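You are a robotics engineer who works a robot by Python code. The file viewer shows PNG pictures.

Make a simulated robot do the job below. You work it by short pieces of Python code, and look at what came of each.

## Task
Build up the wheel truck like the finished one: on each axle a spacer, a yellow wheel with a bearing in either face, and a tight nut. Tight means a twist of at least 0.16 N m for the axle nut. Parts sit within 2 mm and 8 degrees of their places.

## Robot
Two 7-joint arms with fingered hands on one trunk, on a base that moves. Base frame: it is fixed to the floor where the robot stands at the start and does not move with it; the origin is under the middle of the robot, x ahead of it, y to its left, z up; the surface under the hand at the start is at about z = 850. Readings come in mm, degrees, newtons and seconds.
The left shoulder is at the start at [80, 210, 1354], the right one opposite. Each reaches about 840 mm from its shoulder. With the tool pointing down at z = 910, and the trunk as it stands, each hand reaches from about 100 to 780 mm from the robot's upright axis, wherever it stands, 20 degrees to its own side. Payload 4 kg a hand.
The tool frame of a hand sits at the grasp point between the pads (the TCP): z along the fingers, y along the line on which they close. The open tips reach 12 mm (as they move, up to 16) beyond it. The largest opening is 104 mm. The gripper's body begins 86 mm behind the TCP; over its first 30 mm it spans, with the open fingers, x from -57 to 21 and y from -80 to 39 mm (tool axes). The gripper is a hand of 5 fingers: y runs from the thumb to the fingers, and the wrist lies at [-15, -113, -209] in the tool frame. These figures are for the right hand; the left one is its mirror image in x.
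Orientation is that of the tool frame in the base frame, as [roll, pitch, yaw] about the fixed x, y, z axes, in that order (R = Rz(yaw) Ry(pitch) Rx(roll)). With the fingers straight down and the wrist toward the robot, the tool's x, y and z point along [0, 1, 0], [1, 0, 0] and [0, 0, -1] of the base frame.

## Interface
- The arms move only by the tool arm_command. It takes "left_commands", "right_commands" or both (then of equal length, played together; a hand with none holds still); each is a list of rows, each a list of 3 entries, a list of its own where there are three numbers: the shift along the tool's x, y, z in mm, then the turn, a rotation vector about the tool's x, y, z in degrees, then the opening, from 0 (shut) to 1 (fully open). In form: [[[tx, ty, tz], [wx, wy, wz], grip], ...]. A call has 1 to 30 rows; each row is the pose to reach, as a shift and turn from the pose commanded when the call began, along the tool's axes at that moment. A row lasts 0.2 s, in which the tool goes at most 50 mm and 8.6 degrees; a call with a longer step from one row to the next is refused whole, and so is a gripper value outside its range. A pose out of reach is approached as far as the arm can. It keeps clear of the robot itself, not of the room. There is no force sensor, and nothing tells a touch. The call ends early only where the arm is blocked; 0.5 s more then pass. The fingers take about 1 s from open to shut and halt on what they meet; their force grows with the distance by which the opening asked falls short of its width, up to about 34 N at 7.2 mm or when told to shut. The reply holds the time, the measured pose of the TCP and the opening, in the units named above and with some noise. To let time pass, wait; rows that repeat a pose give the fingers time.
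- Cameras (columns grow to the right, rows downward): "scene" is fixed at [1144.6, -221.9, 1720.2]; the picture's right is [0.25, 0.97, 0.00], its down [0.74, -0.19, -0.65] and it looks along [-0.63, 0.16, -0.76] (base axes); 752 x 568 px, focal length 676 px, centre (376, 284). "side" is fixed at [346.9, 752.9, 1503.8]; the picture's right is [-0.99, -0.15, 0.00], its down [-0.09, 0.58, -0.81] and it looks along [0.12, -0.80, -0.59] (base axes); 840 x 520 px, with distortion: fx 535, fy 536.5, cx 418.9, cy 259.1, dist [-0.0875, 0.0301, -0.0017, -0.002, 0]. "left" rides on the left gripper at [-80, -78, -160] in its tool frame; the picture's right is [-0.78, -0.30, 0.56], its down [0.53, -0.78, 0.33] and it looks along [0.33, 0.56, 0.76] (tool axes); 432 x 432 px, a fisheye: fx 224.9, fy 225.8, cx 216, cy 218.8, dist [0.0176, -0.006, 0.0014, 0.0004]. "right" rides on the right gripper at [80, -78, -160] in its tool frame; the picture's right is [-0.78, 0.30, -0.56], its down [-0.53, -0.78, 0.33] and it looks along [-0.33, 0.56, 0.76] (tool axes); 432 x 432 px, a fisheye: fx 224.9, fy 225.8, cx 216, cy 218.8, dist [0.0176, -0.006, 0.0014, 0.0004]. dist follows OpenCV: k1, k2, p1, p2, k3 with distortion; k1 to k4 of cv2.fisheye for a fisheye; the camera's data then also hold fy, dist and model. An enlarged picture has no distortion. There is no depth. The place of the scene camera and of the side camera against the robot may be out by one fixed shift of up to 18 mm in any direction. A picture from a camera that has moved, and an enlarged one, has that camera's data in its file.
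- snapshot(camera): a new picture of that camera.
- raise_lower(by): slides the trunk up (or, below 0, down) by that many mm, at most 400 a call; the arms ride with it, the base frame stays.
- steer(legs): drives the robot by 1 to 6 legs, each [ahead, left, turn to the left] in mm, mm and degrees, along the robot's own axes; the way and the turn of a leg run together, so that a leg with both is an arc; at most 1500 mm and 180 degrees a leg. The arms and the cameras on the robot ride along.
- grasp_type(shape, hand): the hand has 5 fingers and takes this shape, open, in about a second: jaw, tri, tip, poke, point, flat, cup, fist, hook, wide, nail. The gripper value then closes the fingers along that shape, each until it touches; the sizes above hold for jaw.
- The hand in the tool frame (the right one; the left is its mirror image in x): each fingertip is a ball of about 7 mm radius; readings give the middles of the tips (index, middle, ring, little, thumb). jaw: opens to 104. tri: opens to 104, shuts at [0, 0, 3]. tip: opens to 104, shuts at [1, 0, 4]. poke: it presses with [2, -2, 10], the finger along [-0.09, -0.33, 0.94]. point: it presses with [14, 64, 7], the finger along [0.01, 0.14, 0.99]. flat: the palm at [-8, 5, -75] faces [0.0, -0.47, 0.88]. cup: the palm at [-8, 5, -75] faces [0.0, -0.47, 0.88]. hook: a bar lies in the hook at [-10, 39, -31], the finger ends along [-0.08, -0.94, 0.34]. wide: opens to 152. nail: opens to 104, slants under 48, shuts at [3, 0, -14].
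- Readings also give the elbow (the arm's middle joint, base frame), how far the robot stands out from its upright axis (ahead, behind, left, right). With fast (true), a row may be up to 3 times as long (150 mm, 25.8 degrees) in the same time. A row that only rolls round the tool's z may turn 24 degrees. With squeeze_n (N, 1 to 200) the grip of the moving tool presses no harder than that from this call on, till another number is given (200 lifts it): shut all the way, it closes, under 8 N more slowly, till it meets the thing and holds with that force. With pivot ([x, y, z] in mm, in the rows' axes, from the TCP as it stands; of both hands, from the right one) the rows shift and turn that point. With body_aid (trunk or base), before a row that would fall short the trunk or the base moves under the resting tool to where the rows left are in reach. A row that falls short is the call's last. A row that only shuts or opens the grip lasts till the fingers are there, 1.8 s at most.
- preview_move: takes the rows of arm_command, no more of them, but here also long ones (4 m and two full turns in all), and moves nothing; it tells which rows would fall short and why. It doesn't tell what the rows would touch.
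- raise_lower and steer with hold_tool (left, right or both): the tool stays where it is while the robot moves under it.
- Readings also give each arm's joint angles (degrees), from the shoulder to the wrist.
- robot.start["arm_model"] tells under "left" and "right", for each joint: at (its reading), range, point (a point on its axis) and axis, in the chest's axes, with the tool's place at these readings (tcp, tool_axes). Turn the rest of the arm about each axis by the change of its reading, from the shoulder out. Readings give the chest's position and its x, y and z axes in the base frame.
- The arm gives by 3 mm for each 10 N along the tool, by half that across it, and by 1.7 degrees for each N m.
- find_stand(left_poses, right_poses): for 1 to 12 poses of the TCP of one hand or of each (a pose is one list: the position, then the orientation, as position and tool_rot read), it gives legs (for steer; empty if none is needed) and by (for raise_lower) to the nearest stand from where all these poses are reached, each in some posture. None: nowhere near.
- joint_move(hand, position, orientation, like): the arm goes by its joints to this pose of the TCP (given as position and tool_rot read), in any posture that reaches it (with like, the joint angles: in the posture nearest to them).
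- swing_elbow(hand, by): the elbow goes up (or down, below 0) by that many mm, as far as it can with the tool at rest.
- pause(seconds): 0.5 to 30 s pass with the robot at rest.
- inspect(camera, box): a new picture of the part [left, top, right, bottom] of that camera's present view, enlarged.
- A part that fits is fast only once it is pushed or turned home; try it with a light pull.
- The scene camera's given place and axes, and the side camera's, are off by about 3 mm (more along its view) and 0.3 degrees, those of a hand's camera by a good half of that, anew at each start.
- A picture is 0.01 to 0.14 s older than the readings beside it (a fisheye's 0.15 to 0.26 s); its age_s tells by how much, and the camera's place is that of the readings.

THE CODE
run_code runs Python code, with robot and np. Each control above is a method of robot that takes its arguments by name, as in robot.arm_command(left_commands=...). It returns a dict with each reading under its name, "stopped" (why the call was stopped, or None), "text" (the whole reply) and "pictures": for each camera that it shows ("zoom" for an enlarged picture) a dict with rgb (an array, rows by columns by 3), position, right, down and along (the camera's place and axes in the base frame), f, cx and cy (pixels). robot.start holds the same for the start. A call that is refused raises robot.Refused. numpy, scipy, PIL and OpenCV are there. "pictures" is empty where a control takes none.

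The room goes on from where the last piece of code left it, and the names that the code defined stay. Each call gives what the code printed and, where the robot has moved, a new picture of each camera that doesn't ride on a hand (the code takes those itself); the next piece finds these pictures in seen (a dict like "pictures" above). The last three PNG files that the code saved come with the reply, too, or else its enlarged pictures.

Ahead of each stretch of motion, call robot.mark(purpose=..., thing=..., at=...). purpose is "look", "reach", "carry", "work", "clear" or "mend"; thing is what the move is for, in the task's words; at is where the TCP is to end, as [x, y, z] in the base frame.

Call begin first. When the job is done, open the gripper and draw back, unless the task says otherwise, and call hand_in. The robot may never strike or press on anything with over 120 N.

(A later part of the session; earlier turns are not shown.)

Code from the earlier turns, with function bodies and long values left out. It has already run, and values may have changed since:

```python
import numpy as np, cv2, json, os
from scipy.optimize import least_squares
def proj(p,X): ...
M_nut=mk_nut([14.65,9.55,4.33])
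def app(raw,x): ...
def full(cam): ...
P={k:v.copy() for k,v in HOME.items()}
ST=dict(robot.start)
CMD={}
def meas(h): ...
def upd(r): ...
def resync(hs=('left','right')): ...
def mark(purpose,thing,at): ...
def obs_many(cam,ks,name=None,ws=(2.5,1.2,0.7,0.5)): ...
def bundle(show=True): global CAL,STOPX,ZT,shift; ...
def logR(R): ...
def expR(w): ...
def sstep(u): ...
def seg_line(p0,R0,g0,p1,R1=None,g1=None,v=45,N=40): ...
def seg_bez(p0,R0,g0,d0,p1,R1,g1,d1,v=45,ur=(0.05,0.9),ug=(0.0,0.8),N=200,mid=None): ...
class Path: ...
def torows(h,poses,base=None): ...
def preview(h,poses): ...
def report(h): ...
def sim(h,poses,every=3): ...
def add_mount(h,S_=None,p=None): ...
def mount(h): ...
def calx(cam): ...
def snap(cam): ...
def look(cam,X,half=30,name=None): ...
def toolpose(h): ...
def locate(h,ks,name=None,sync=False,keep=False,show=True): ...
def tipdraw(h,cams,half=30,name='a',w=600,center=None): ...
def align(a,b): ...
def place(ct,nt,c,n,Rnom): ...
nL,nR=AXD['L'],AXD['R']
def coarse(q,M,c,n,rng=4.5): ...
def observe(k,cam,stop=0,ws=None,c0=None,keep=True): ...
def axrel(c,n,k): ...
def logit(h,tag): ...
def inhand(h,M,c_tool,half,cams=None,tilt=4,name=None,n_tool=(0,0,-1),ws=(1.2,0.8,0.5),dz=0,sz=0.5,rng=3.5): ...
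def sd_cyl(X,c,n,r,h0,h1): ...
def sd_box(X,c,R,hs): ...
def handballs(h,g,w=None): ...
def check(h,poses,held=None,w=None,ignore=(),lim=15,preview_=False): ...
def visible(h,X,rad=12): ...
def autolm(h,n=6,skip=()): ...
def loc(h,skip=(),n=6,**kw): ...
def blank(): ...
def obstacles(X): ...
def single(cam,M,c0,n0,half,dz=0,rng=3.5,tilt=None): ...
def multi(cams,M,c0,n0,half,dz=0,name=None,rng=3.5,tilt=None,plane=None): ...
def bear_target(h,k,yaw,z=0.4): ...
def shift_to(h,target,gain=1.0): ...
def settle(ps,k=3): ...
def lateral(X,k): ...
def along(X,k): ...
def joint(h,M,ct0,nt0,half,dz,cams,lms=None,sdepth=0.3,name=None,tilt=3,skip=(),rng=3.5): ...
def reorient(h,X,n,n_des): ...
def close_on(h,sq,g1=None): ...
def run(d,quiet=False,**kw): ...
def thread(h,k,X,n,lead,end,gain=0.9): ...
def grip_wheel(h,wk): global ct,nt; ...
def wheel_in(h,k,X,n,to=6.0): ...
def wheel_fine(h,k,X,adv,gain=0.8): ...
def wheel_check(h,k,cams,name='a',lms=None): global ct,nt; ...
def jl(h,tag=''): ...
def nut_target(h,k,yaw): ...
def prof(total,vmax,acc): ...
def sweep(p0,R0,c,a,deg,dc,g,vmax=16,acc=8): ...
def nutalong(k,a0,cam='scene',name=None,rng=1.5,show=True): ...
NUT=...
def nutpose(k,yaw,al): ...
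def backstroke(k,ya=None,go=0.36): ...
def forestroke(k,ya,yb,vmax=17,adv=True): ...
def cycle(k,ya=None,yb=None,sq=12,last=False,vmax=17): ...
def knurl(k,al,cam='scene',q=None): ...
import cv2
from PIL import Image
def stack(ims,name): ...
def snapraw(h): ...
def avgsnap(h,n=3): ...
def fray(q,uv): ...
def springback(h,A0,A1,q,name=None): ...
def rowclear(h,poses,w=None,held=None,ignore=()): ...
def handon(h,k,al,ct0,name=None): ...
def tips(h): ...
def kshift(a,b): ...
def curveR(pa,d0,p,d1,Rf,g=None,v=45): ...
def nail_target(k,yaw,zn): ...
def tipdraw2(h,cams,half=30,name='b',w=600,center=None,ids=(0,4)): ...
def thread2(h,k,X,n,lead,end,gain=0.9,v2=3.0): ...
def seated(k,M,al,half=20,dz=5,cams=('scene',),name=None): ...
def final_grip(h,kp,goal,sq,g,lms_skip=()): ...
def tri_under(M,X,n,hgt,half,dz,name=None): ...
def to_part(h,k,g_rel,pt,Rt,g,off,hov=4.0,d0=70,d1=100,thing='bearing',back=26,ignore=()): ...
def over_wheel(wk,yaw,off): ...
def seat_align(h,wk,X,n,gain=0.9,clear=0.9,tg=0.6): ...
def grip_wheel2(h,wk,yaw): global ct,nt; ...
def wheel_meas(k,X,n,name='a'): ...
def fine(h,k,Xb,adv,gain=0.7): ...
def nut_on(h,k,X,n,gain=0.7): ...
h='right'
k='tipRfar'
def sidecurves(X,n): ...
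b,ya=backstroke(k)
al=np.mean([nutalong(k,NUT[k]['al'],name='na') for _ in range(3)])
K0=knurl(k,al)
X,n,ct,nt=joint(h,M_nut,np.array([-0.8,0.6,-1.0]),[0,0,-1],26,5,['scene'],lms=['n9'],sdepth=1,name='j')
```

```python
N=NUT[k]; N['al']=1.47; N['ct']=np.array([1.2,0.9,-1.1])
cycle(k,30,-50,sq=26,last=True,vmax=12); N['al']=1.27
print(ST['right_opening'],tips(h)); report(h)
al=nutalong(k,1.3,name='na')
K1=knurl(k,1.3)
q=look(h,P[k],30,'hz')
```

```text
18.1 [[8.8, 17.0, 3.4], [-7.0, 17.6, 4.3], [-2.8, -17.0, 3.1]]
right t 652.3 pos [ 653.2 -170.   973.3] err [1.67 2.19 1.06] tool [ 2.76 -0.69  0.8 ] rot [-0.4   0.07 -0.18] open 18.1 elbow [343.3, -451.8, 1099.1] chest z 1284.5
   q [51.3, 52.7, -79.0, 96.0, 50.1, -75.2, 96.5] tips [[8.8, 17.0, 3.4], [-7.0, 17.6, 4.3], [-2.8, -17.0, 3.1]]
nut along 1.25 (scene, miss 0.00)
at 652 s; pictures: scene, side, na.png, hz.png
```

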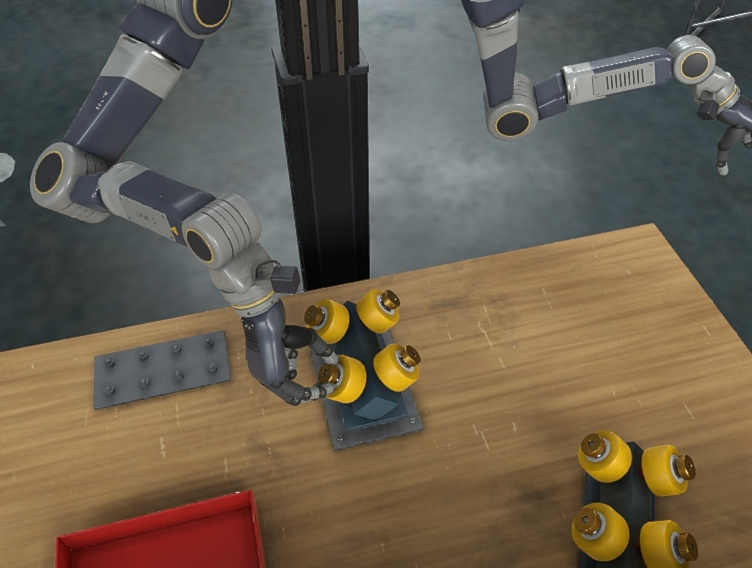

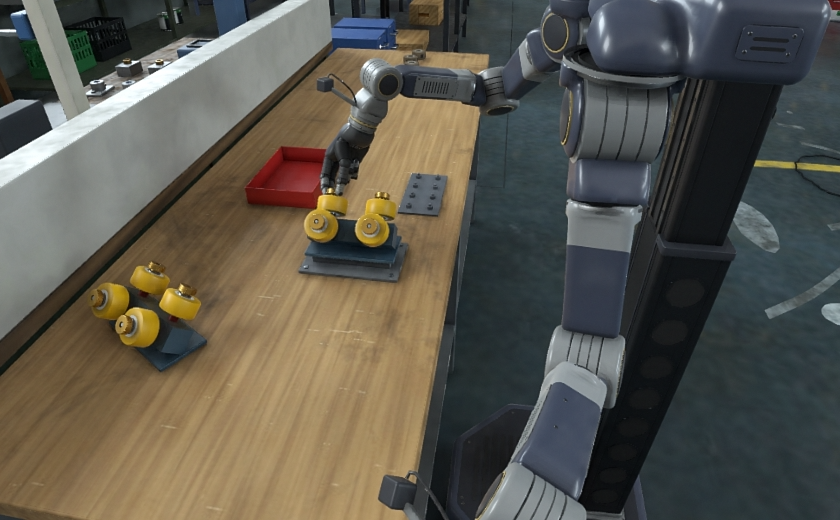

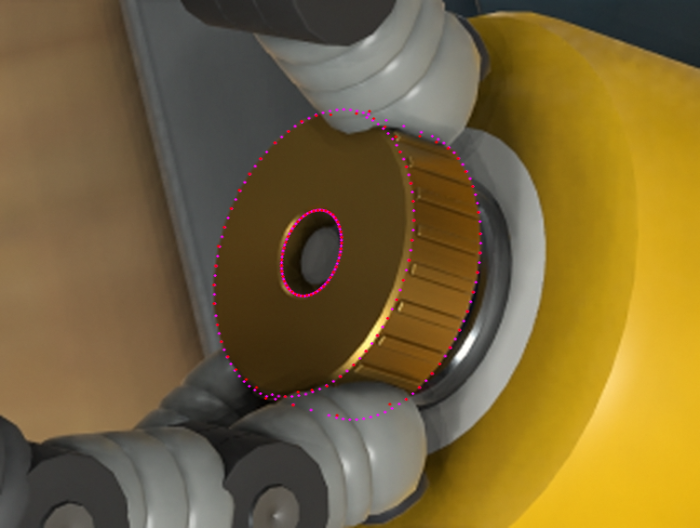

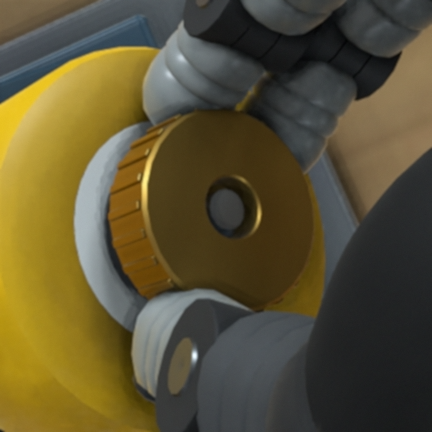

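```python
f=forestroke(k,-50,-61,vmax=7,adv=False); mark('work','axle nut',f[-1][0])
run({h:settle(f,2)},squeeze_n=26); N['yaw']=-61
K2=knurl(k,1.3); print('knurl shift',kshift(K1,K2), kshift(K0,K1)); stack([K0,K1,K2],'kn')
al=nutalong(k,1.3,name='na')
q=look(h,P[k],30,'hz')
```

```text
right t 653.5 pos [ 653.4 -170.   973.3] err [1.88 2.03 0.8 ] tool [ 2.62 -0.82  0.87] rot [-0.54  0.1  -0.58] open 18.1 elbow [363.6, -443.1, 1107.2] chest z 1284.4
   q [46.5, 54.5, -75.8, 93.0, 52.1, -82.5, 105.4] tips [[10.1, 16.3, 4.4], [-7.7, 17.6, 3.9], [-2.9, -16.5, 2.4]]
knurl shift 5.500000000000185 -7.5
nut along 1.21 (scene, miss 0.02)
at 654 s; pictures: scene, side, kn.png, na.png, hz.png
```

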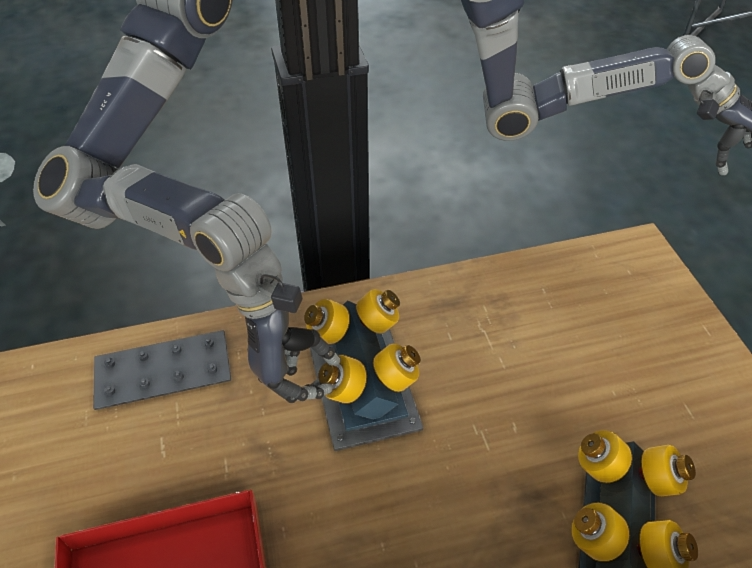

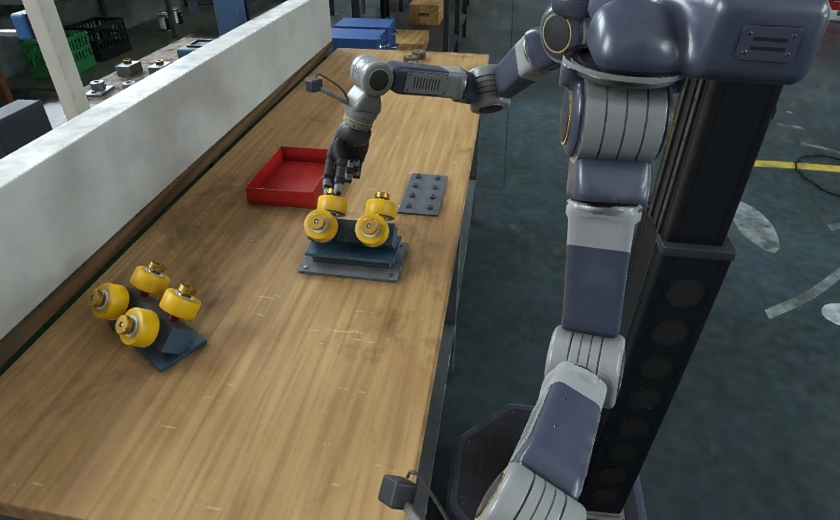

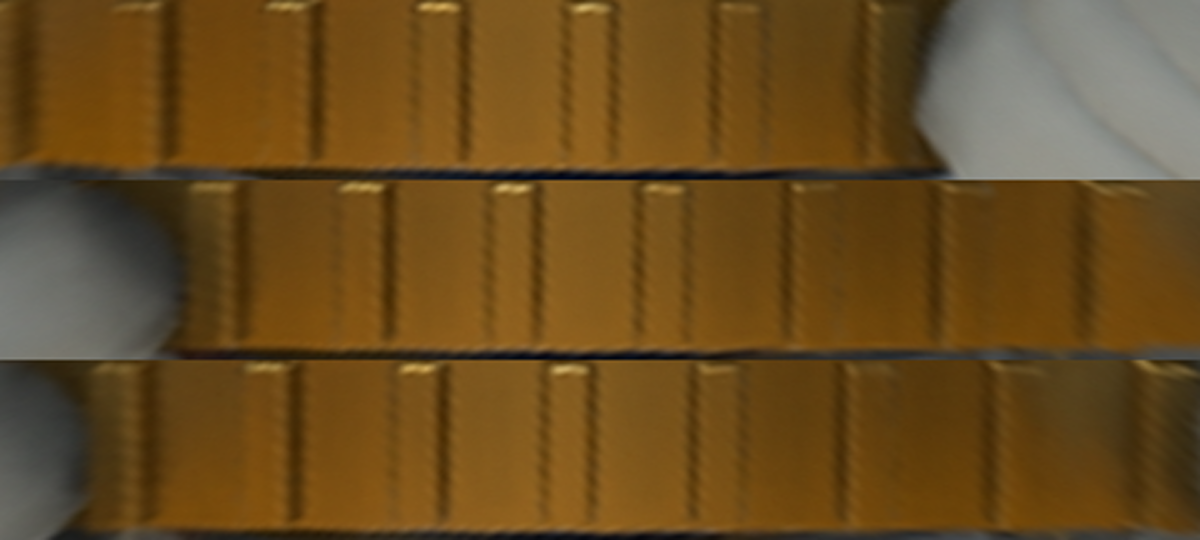

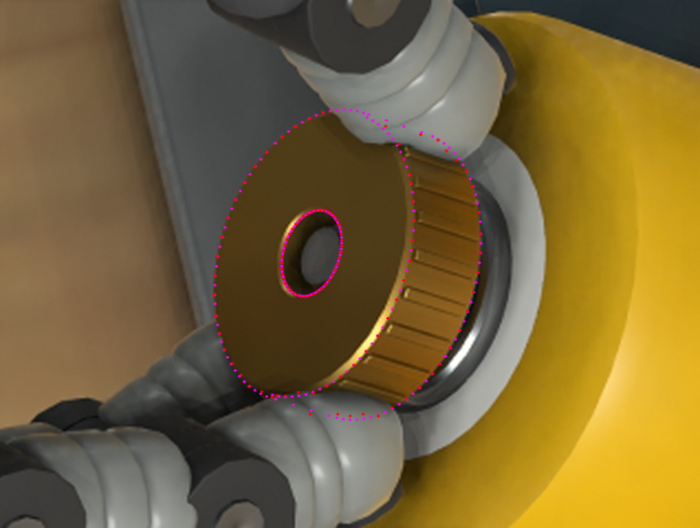

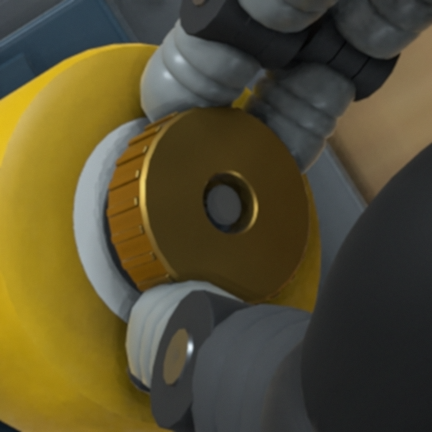

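```python
f=forestroke(k,-61,-80,vmax=7,adv=False); check(h,f,w=18,ignore=('table',k)); print(preview(h,f)[:60]); mark('work','axle nut',f[-1][0])
run({h:settle(f,2)},squeeze_n=26); N['yaw']=-80
K3=knurl(k,1.3); print('knurl shift',kshift(K2,K3)); stack([K1,K2,K3],'kn')
al=nutalong(k,1.3,name='na')
q=look(h,P[k],30,'hz')
```

```text
right 4 rows; ik err 0.0 joint use 0.78 end q [ 40.  62. -76.  84.  63. -89. 121.] elbow [ 398. -439. 1139.] | near (mm,row,ball): {'tipRfar_wheel': (1.1, 3, 1)}
every row is in reach
right fingertips at the last pose, as 
right t 655.8 pos [ 649.6 -170.7  971.5] err [-2.03  0.99 -1.36] tool [-2.04 -0.11  1.66] rot [-0.01 -0.17 -0.38] open 18.1 elbow [392.0, -426.4, 1116.8] chest z 1285.1
   q [39.4, 57.6, -71.5, 85.3, 58.3, -92.8, 119.1] tips [[7.7, 19.0, 4.4], [-9.9, 12.8, 2.1], [0.1, -17.2, 1.8]]
knurl shift 5.500000000000185
nut along 1.17 (scene, miss 0.02)
at 656 s; pictures: scene, side, kn.png, na.png, hz.png
```

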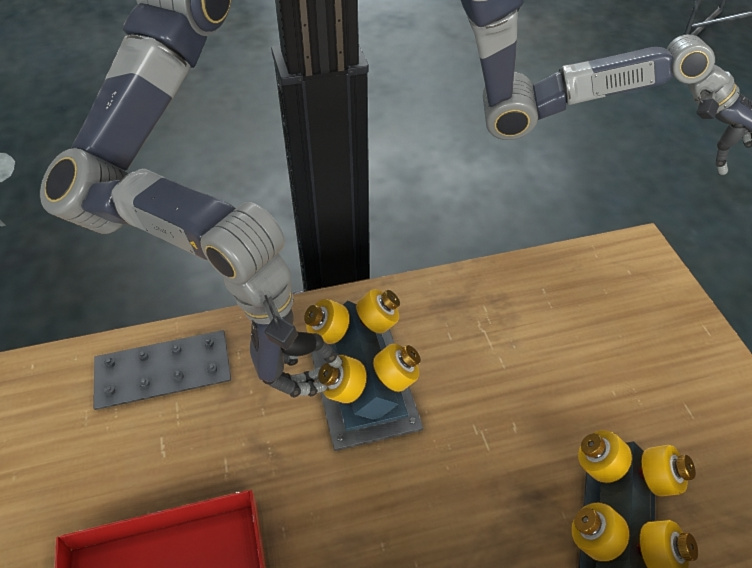

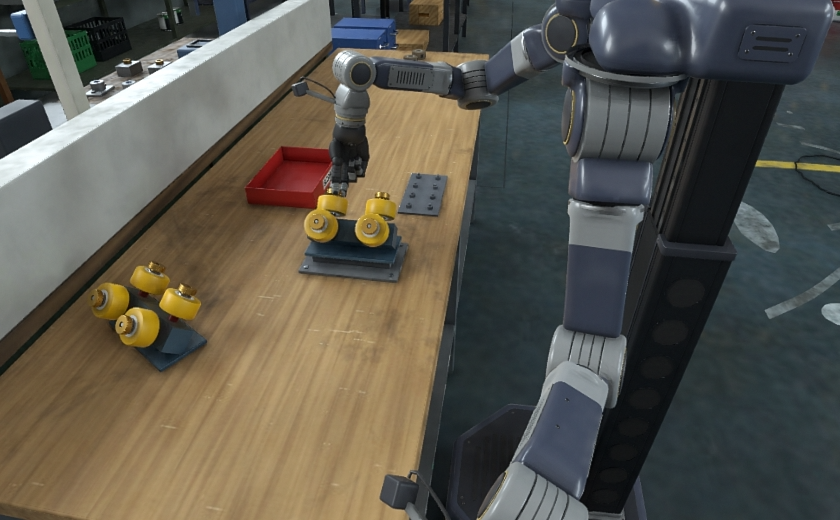

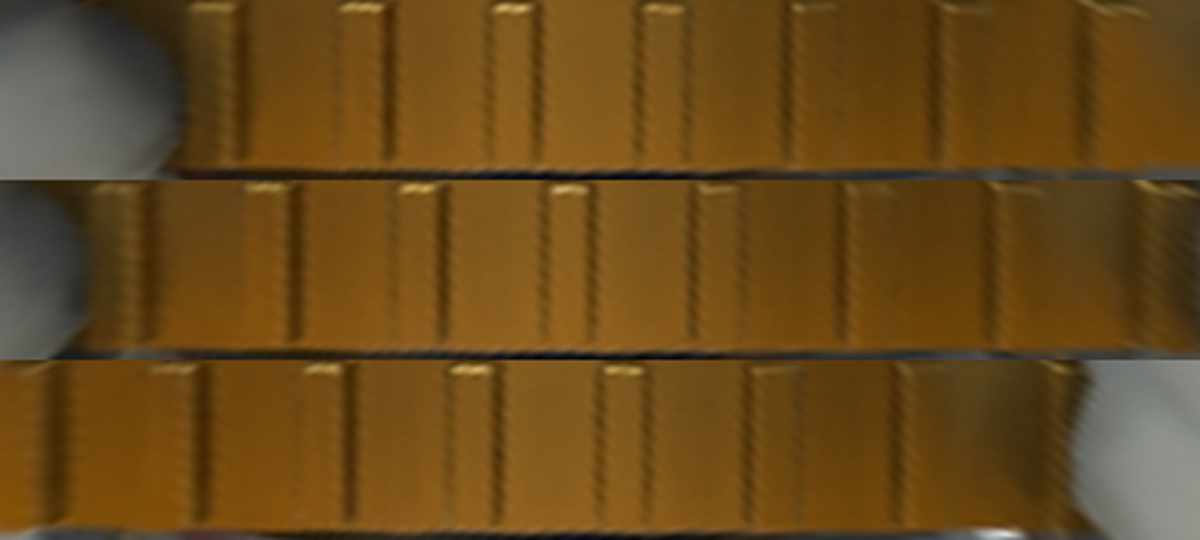

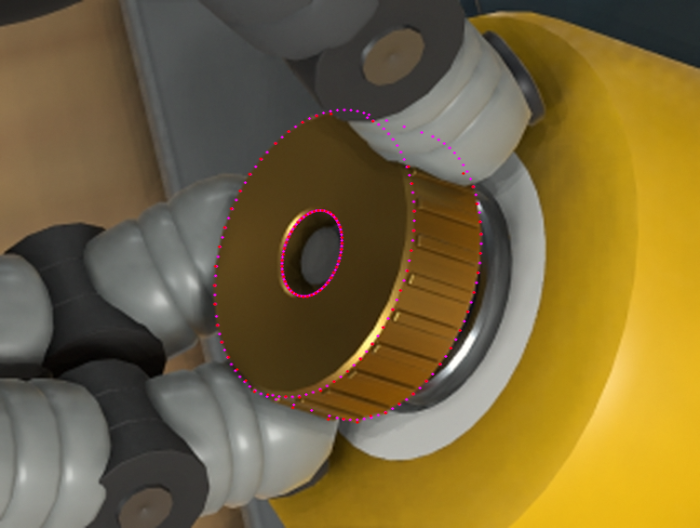

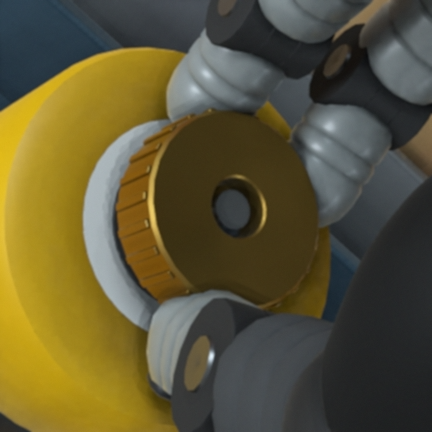

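```python
N['al']=1.2; N['ct']=np.array([0.7,0.9,-1.0])
b,ya=backstroke(k,-24); f=forestroke(k,-24,-50,vmax=7,adv=False)
mark('work','axle nut',f[-1][0])
run({h:b+settle(f,2)},squeeze_n=24); N['yaw']=-50
K4=knurl(k,1.3); print('knurl shift',kshift(K3,K4)); stack([K2,K3,K4],'kn')
al=nutalong(k,1.3,name='na')
q=look(h,P[k],30,'hz')
```

```text
right t 660.4 pos [ 651.6 -171.3  971.8] err [-0.31  0.74 -0.74] tool [-0.24 -0.2   1.04] rot [-0.05  0.12 -0.11] open 17.5 elbow [345.4, -454.1, 1099.2] chest z 1283.8
   q [51.6, 52.7, -79.1, 95.8, 50.7, -75.0, 95.9] tips [[11.0, 16.6, 4.5], [-10.2, 15.6, 3.4], [-3.7, -17.8, 2.2]]
knurl shift 1.0658141036401503e-13
nut along 1.18 (scene, miss 0.01)
at 660 s; pictures: scene, side, kn.png, na.png, hz.png
```

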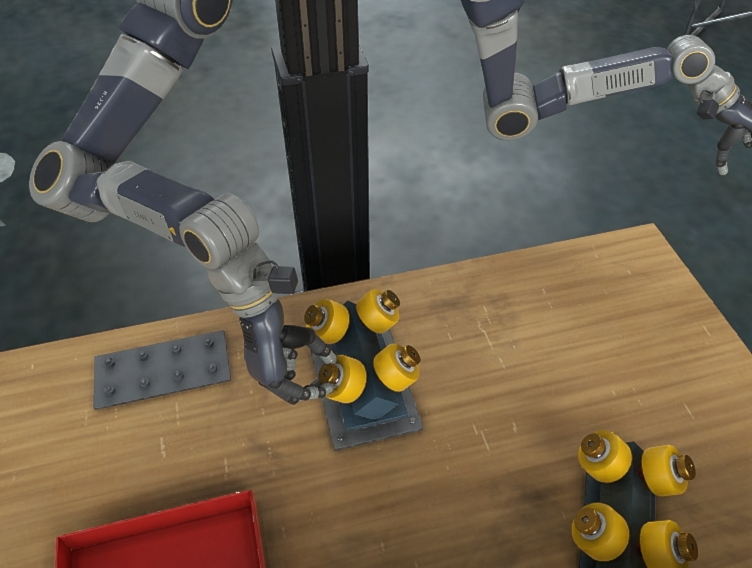

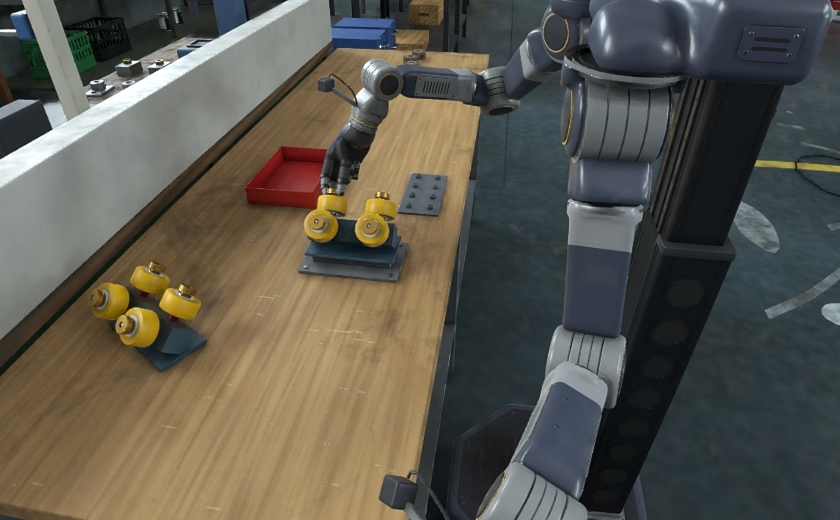

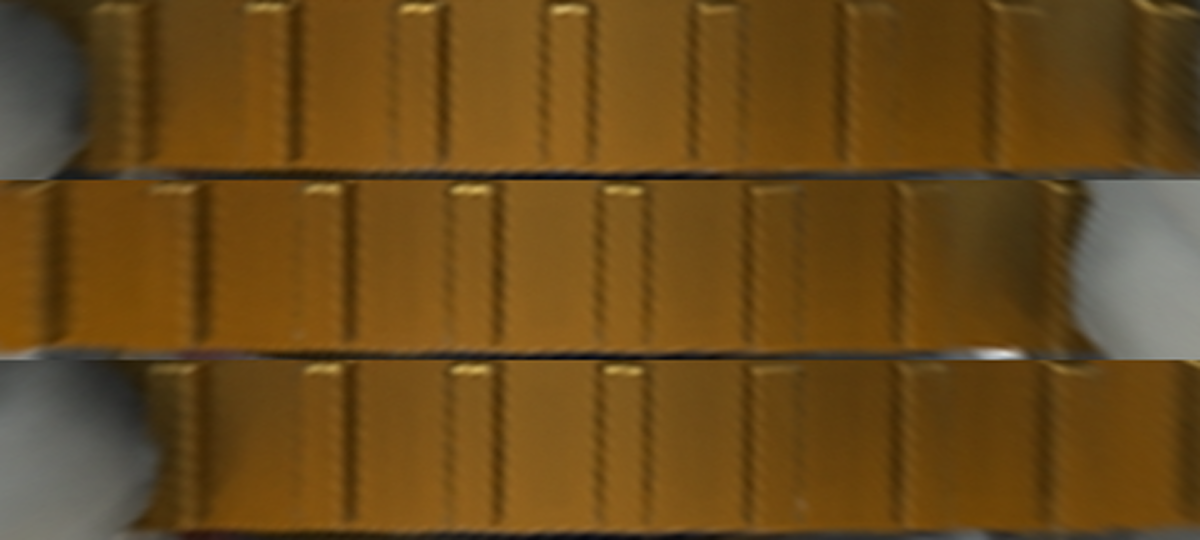

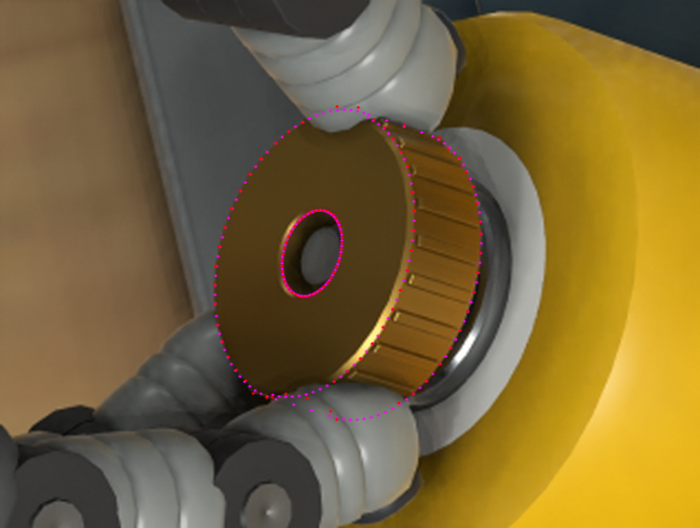

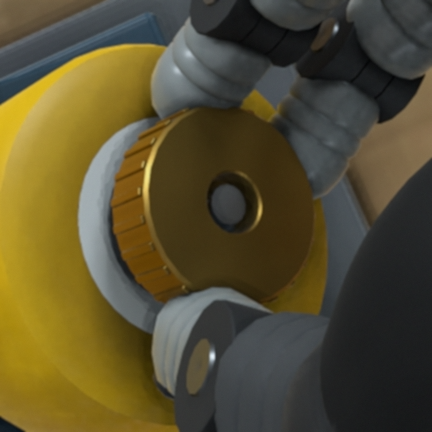

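```python
f=forestroke(k,-50,-59,vmax=5,adv=False); mark('work','axle nut',f[-1][0])
run({h:settle(f,2)},squeeze_n=32); N['yaw']=-59
K5=knurl(k,1.3); print('knurl shift',kshift(K4,K5)); stack([K3,K4,K5],'kn')
al=nutalong(k,1.3,name='na')
q=look(h,P[k],30,'hz')
```

```text
right t 661.7 pos [ 651.5 -173.   970.8] err [-0.45 -1.09 -1.87] tool [-1.46  1.56  0.56] rot [-0.2  -0.29 -0.1 ] open 16.5 elbow [357.7, -446.9, 1108.0] chest z 1283.7
   q [47.6, 54.2, -76.7, 93.4, 52.1, -81.4, 103.6] tips [[8.0, 16.3, 3.4], [-10.4, 13.1, 1.6], [-4.1, -17.0, 1.7]]
knurl shift 1.0658141036401503e-13
nut along 1.17 (scene, miss 0.01)
at 662 s; pictures: scene, side, kn.png, na.png, hz.png
```

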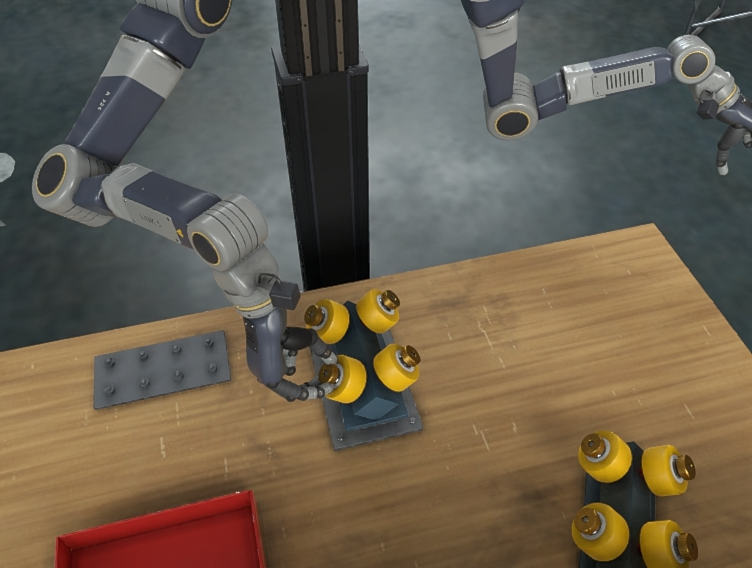

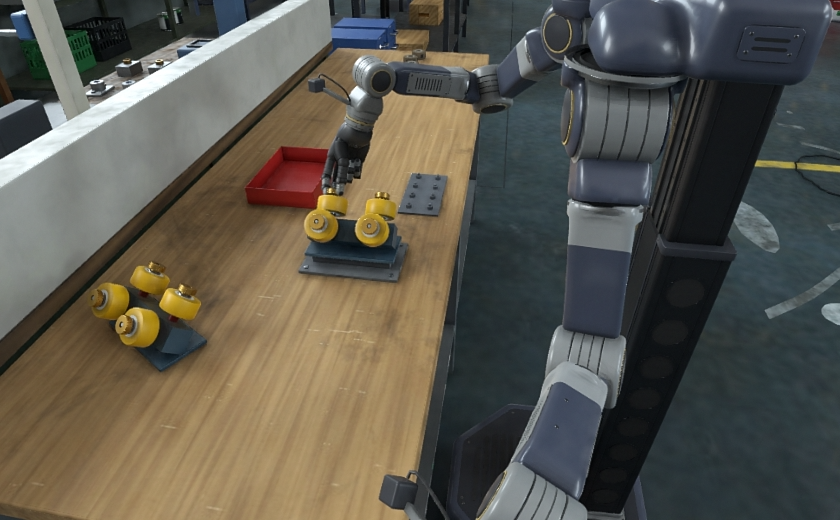

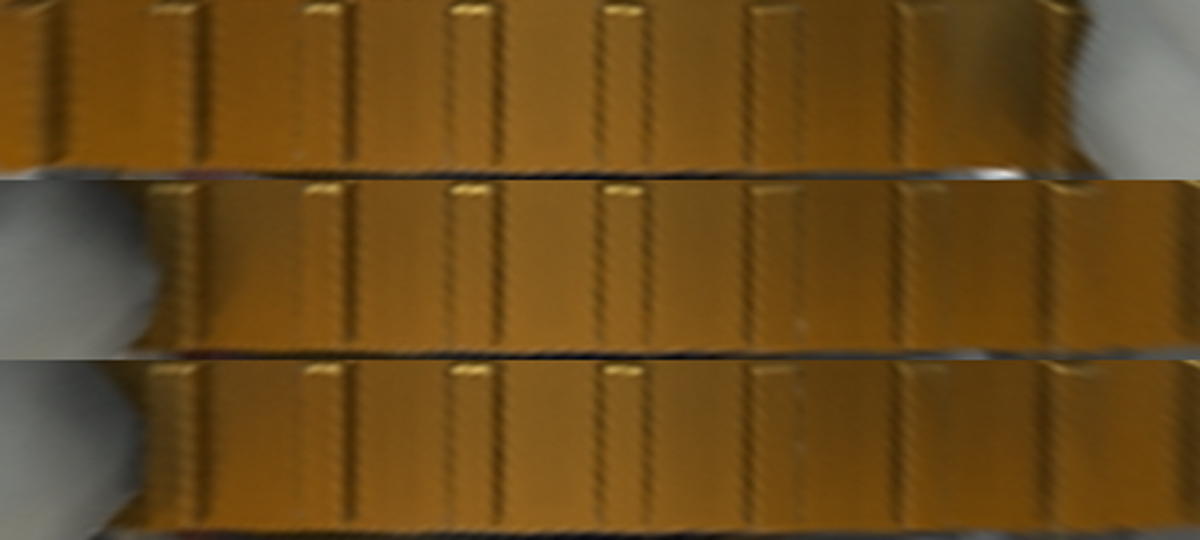

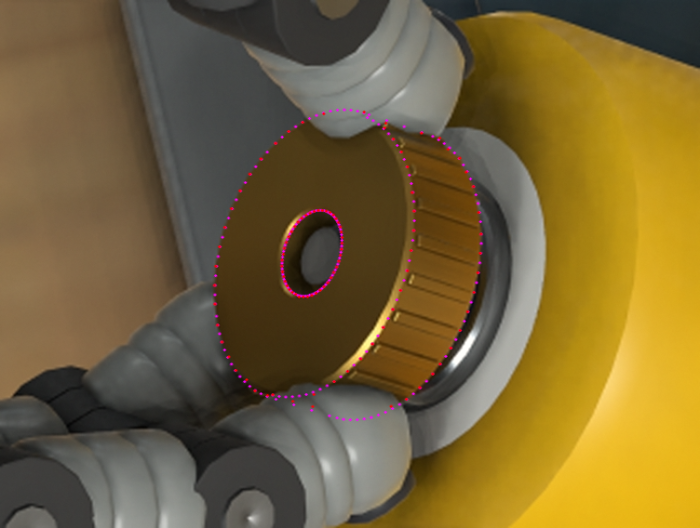

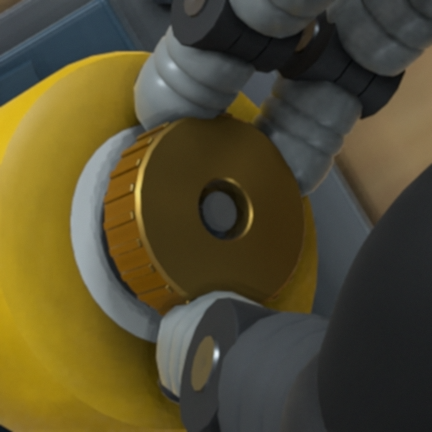

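```python
A0=avgsnap(h,3); qh=full(h)
p0,R0=CMD[h]
mark('clear','axle nut',p0+nR*70)
run({h:[(p0,R0,0.42)]})
A1=avgsnap(h,3)
x=springback(h,A0,A1,qh)
K6=knurl(k,1.3); print('knurl shift',kshift(K5,K6)); nutalong(k,1.3,name='na')
```

```text
right t 663.7 pos [ 653.3 -172.9  972.3] err [ 1.35 -0.99 -0.37] tool [ 0.67  1.52 -0.44] rot [-0.08  0.09  0.19] open 45.3 elbow [359.7, -444.6, 1107.9] chest z 1283.7
   q [47.4, 54.4, -76.4, 93.2, 52.2, -81.4, 103.9] tips [[9.0, 28.8, 3.9], [-9.4, 28.8, 3.6], [0.4, -30.4, 2.4]]
springback shift(tool) [ 1.08  0.43 -0.1 ] turn(tool) [-0.09  0.12  0.23] -> twist 0.13 Nm n 210 far 9 med res 0.47
knurl shift 1.0658141036401503e-13
nut along 1.18 (scene, miss 0.01)
at 664 s; pictures: scene, side, na.png
```

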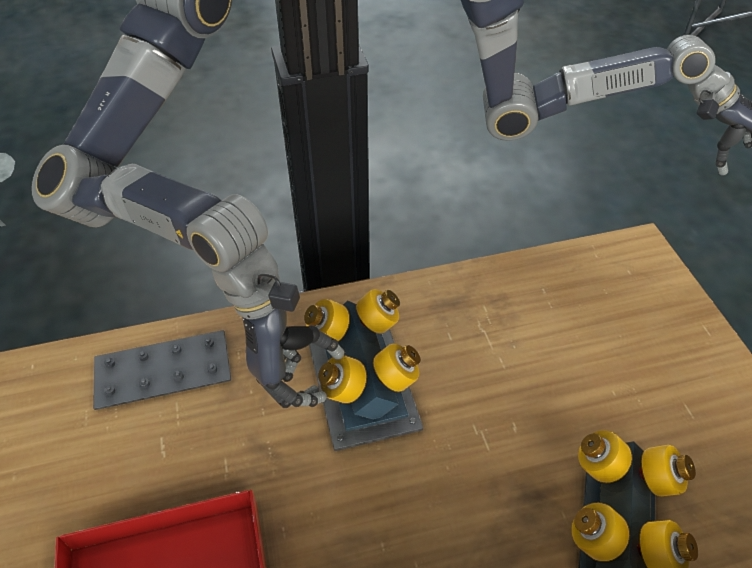

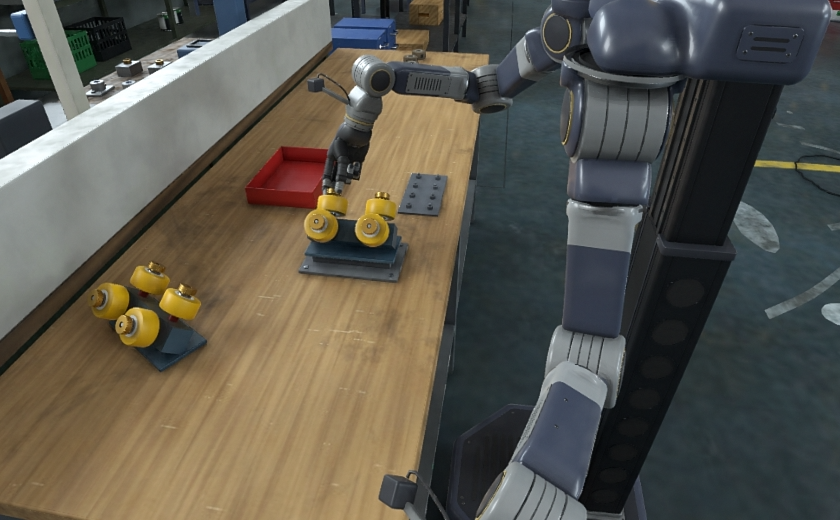

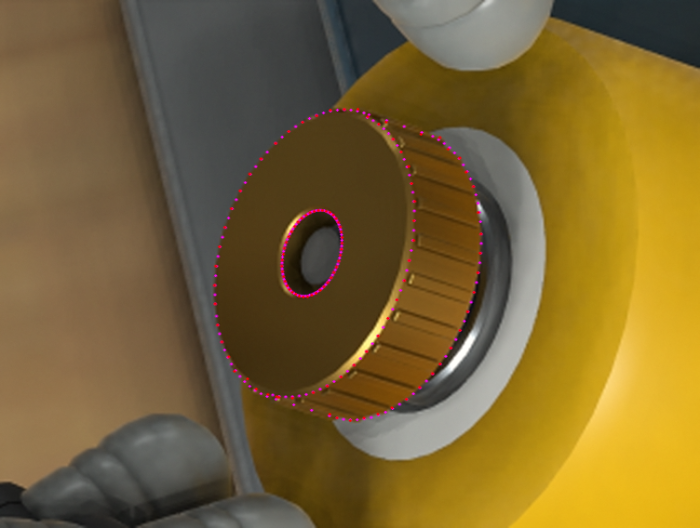

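```python
A1=avgsnap(h,4)
def springback2(h,A0,A1,q,name=None,maskf=None):
    g0=cv2.cvtColor(A0,cv2.COLOR_RGB2GRAY); g1=cv2.cvtColor(A1,cv2.COLOR_RGB2GRAY)
    yy,xx=np.mgrid[:432,:432]; uv=np.c_[xx.ravel(),yy.ravel()].astype(float); D=fray(q,uv); o=q['position']
    t=np.where(D[:,2]<-0.02,(ZT-o[2])/np.minimum(D[:,2],-0.02),1e4); Xp=o+D*t[:,None]
    return g0,g1,Xp.reshape(432,432,3),t.reshape(432,432)
g0,g1,Xp,t=springback2(h,A0,A1,qh)
Image.fromarray(np.hstack([A0,A1]).astype(np.uint8)).resize((1728,864)).save('ab.png')
x=springback(h,A0,A1,qh)
```

```text
springback shift(tool) [ 1.14  0.61 -0.44] turn(tool) [0.01 0.09 0.31] -> twist 0.18 Nm n 213 far 10 med res 0.36
at 664 s; pictures: ab.png
```

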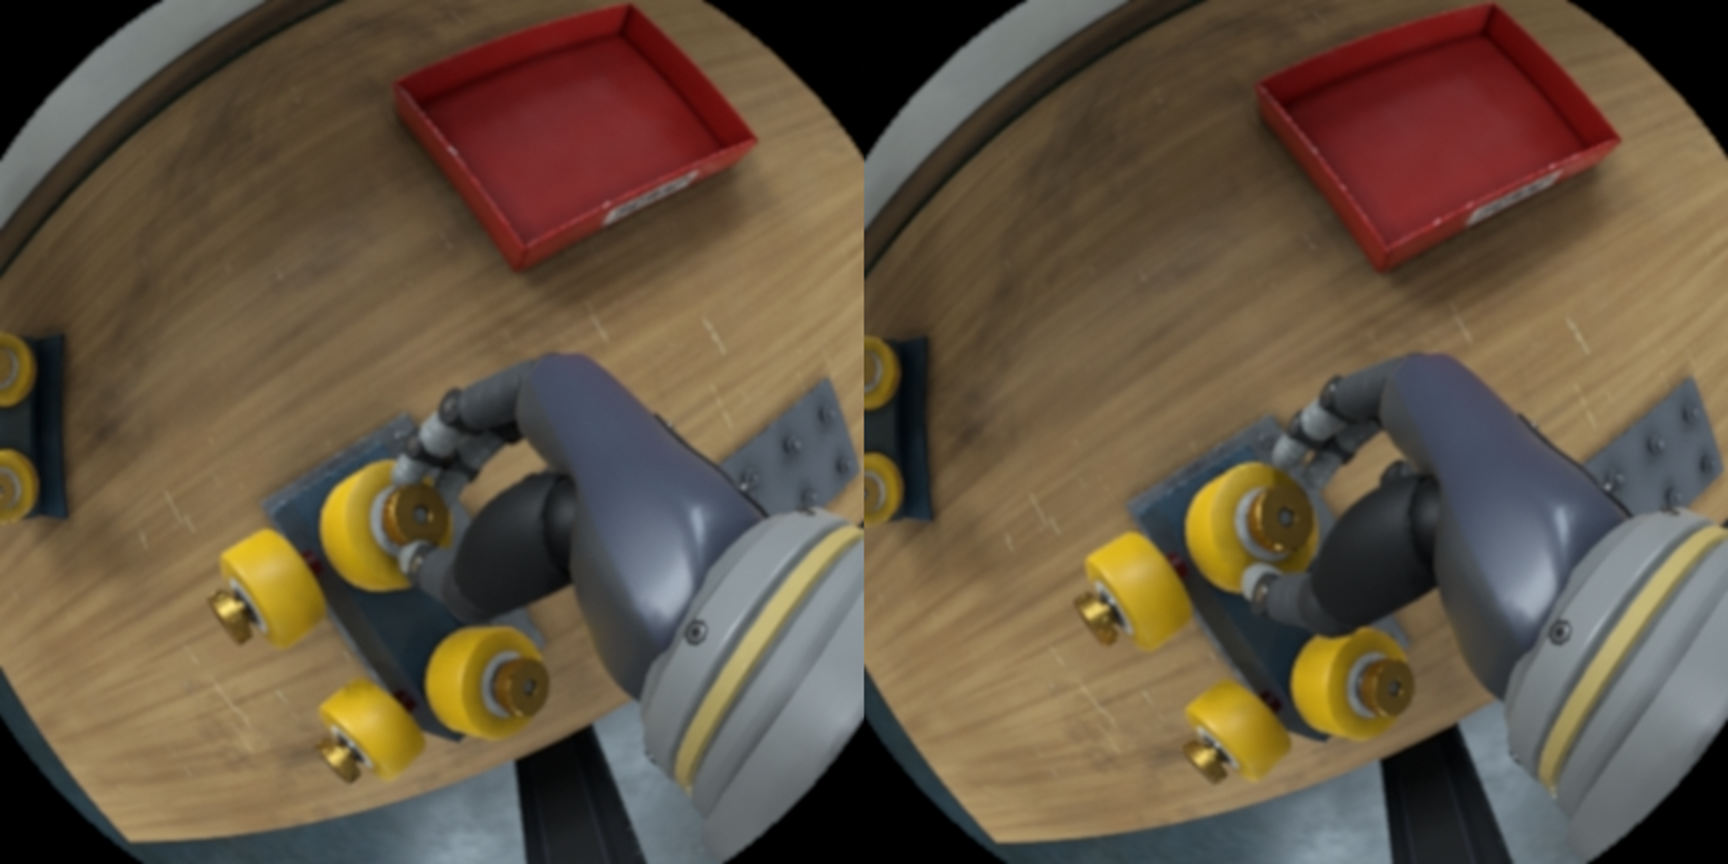

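```python
from scipy.ndimage import gaussian_filter, map_coordinates, binary_erosion
def dense_sb(h,A0,A1,q,boot=0,sel=None):
    yy,xx=np.mgrid[:432,:432]; uv=np.c_[xx.ravel(),yy.ravel()].astype(float); D=fray(q,uv); o=q['position']
    hsv=cv2.cvtColor(np.clip(A0,0,255).astype(np.uint8),cv2.COLOR_RGB2HSV).astype(float)
    hm=np.zeros((432,432),np.uint8)
    cv2.fillPoly(hm,[(np.array([[380,470],[430,380],[520,340],[600,340],[740,470],[864,500],[864,864],[630,864],[620,720],[540,640],[440,650],[380,600]])/2).astype(np.int32)],1)
    ok=(np.hypot(xx-216,yy-218.8)<236)&(hm==0)&(xx>4)&(xx<427)&(yy>4)&(yy<427)
    yel=cv2.dilate(((hsv[...,0]>18)&(hsv[...,0]<32)&(hsv[...,1]>190)).astype(np.uint8),np.ones((5,5),np.uint8))>0
    red=cv2.dilate((((hsv[...,0]<6)|(hsv[...,0]>170))&(hsv[...,1]>150)).astype(np.uint8),np.ones((5,5),np.uint8))>0
    Z=np.full((432,432),ZT); Z[red]=ZT+25; Z[yel]=945; Z[yel&(xx<60)]=ZT+70
    dark=cv2.dilate(((hsv[...,0]>80)&(hsv[...,0]<125)&(xx>120)&(xx<280)&(yy>200)&(yy<380)).astype(np.uint8),np.ones((5,5),np.uint8))>0
    ok&=~(dark&~yel)
    t=(Z.ravel()-o[2])/np.minimum(D[:,2],-0.02); Xp=o+D*t[:,None]
    ok=ok.ravel()&(Xp[:,0]>400)&(Xp[:,0]<1010)
    if sel is not None: ok&=sel(Xp,uv)
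    hp=lambda A:(lambda g:gaussian_filter(g,0.8)-gaussian_filter(g,6))(np.log(A.mean(2)+10))
    g0,g1=hp(A0),hp(A1); gy,gx=np.gradient(g0); ok&=(np.hypot(gx,gy).ravel()>0.003)
    U=uv[ok]; Y0=Xp[ok]; b=proj(q,Y0); p,R=CMD[h]; v0=g0.ravel()[ok]
    def f(x):
        Y=p+(Y0-p-R@x[:3])@expR(R@x[3:]); W=U+proj(q,Y)-b
        return map_coordinates(g1,[W[:,1],W[:,0]],order=3,prefilter=False)-map_coordinates(g0,[U[:,1],U[:,0]],order=3,prefilter=False)
    s=least_squares(f,np.r_[1,0.5,0,0,0,0.2],loss='cauchy',f_scale=0.005,diff_step=None,x_scale=[1,1,1,.2,.2,.2])
    print('n',ok.sum(),'shift',s.x[:3].round(2),'turn',s.x[3:].round(3),'twist %.3f'%(s.x[5]/1.7),'rms %.4f'%np.sqrt(np.mean(s.fun**2)),'med %.4f'%np.median(abs(s.fun))); return s.x
x=dense_sb(h,A0,A1,qh)
x=dense_sb(h,A0,A1,qh,sel=lambda X,uv:X[:,2]<ZT+1)
x=dense_sb(h,A0,A1,qh,sel=lambda X,uv:X[:,2]<ZT+30)
```

```text
n 94879 shift [ 1.16  0.59 -0.6 ] turn [0.05 0.09 0.31] twist 0.184 rms 0.0159 med 0.0044
n 74829 shift [ 1.18  0.59 -0.6 ] turn [0.05 0.09 0.32] twist 0.187 rms 0.0131 med 0.0039
n 87758 shift [ 1.19  0.55 -0.57] turn [0.04 0.09 0.32] twist 0.186 rms 0.0145 med 0.0041
at 664 s; pictures: none, as the robot has not moved
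```

```python
N['ct']=np.array([0.5,0.9,-1.0])
b,ya=backstroke(k,-44,go=0.40); b=b[1:]
f=[]
for u in prof(-30,8,8):
    N['ct']=np.array([0.5-2.2*u**1.3,0.9,-1.0]); f.append((*nutpose(k,-44-30*u,N['al']),0.0))
check(h,b+f,w=18,ignore=('table',k))
mark('work','axle nut',f[-1][0])
run({h:b+settle(f,1)},squeeze_n=28); N['yaw']=-74
A0=avgsnap(h,1); A0=avgsnap(h,3); qh=full(h)
K7=knurl(k,1.3); print('knurl shift',kshift(K6,K7)); stack([K6,K7],'kn')
al=nutalong(k,1.3,name='na')
q=look(h,P[k],30,'hz')
```

```text
right 9 rows; ik err 0.0 joint use 0.76 end q [ 41.  60. -76.  86.  60. -87. 116.] elbow [ 389. -440. 1131.] | near (mm,row,ball): {'tipRfar_wheel': (1.1, 0, 2)}
right t 667.0 pos [ 653.5 -170.3  972.9] err [-0.87  0.95 -0.43] tool [-0.73 -0.6   0.98] rot [-0.3  -0.11 -0.35] open 17.8 elbow [383.6, -431.6, 1120.4] chest z 1284.0
   q [41.2, 57.2, -72.8, 87.4, 56.4, -89.8, 115.0] tips [[9.3, 15.1, 2.5], [-10.2, 16.0, 4.2], [-6.0, -17.0, 2.9]]
knurl shift 1.0658141036401503e-13
nut along 1.18 (scene, miss 0.02)
at 667 s; pictures: scene, side, kn.png, na.png, hz.png
```

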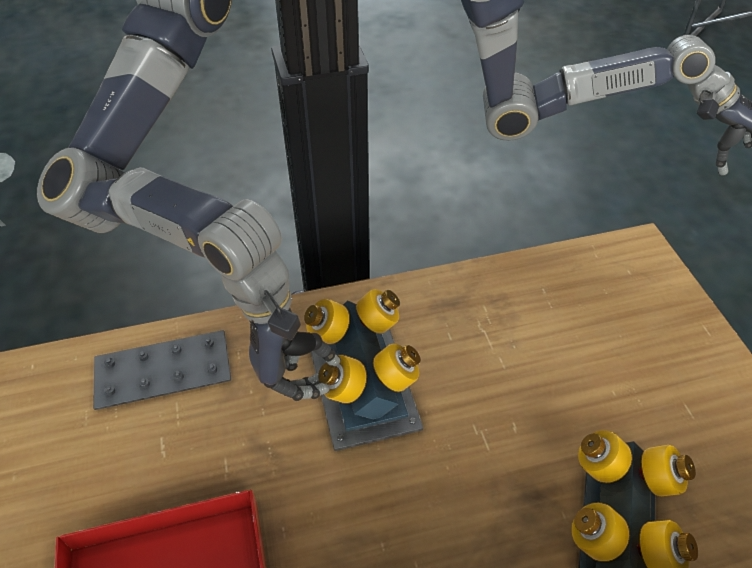

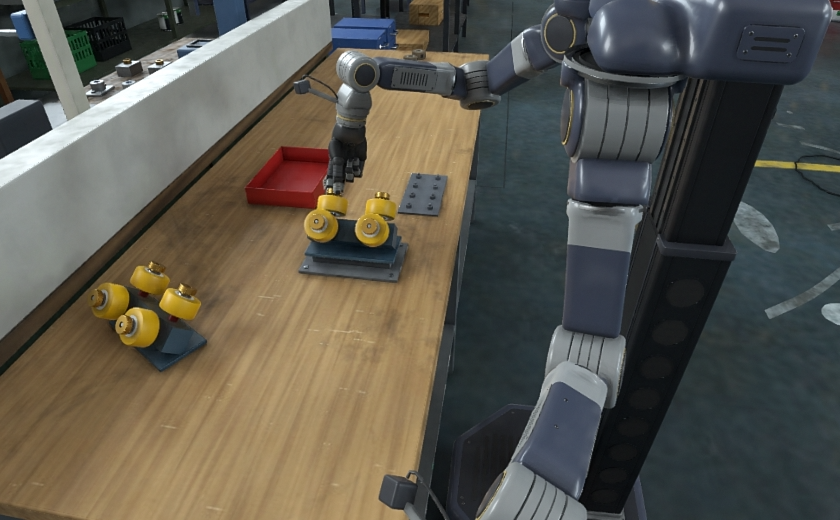

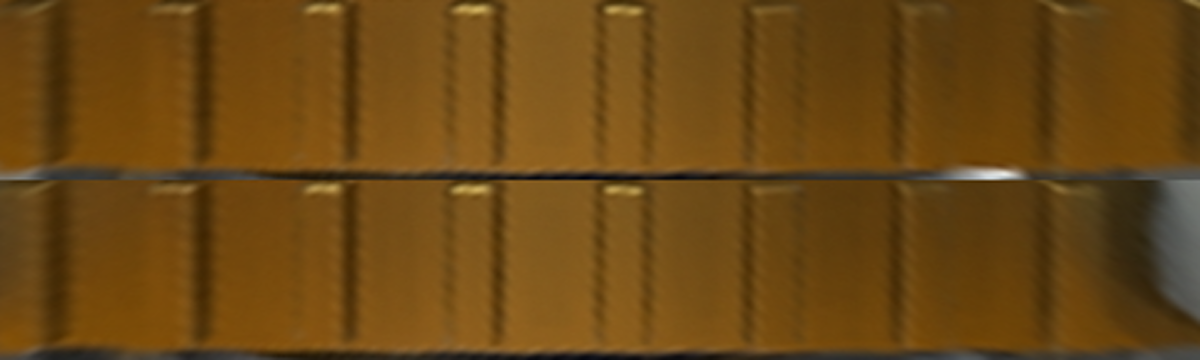

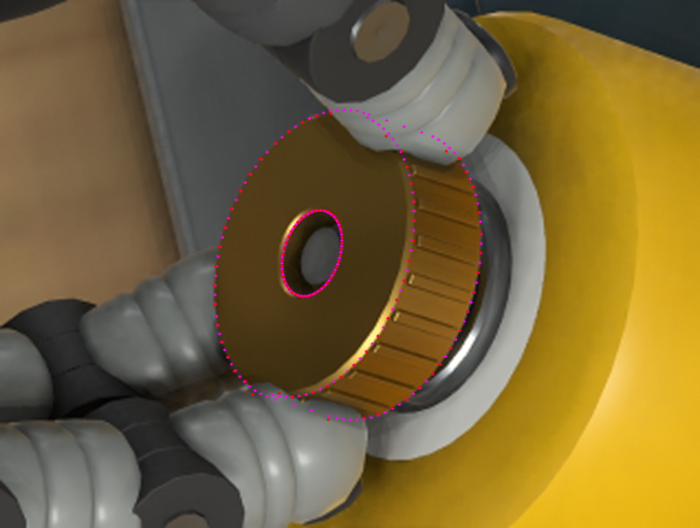

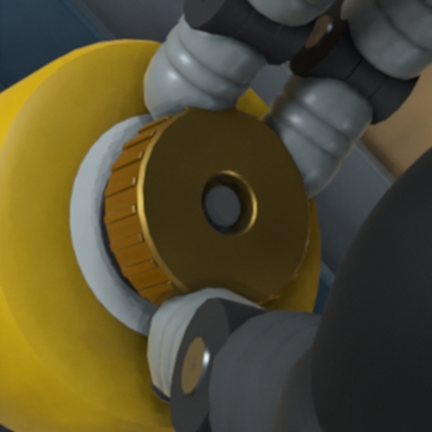

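```python
p0,R0=CMD[h]
mark('clear','axle nut',p0+nR*70)
run({h:[(p0,R0,0.42)]})
_=avgsnap(h,2); A1=avgsnap(h,4)
x=dense_sb(h,A0,A1,qh); x=dense_sb(h,A0,A1,qh,sel=lambda X,uv:X[:,2]<ZT+1)
K8=knurl(k,1.3); print('knurl shift',kshift(K7,K8))
```

```text
right t 668.5 pos [ 654.3 -171.7  972.1] err [-0.07 -0.45 -1.23] tool [-0.39  1.12  0.56] rot [-0.26  0.02 -0.07] open 44.1 elbow [385.9, -434.2, 1118.3] chest z 1284.0
   q [41.1, 57.2, -72.7, 87.2, 56.5, -89.9, 115.1] tips [[9.8, 28.4, 3.1], [-9.3, 29.6, 3.6], [-0.3, -29.9, 2.7]]
n 97362 shift [0.37 0.85 0.05] turn [-0.13  0.1   0.46] twist 0.268 rms 0.0144 med 0.0040
n 80789 shift [0.36 0.82 0.05] turn [-0.14  0.11  0.45] twist 0.266 rms 0.0121 med 0.0035
knurl shift 1.0658141036401503e-13
at 669 s; pictures: scene, side, 2390_zoom.png
```

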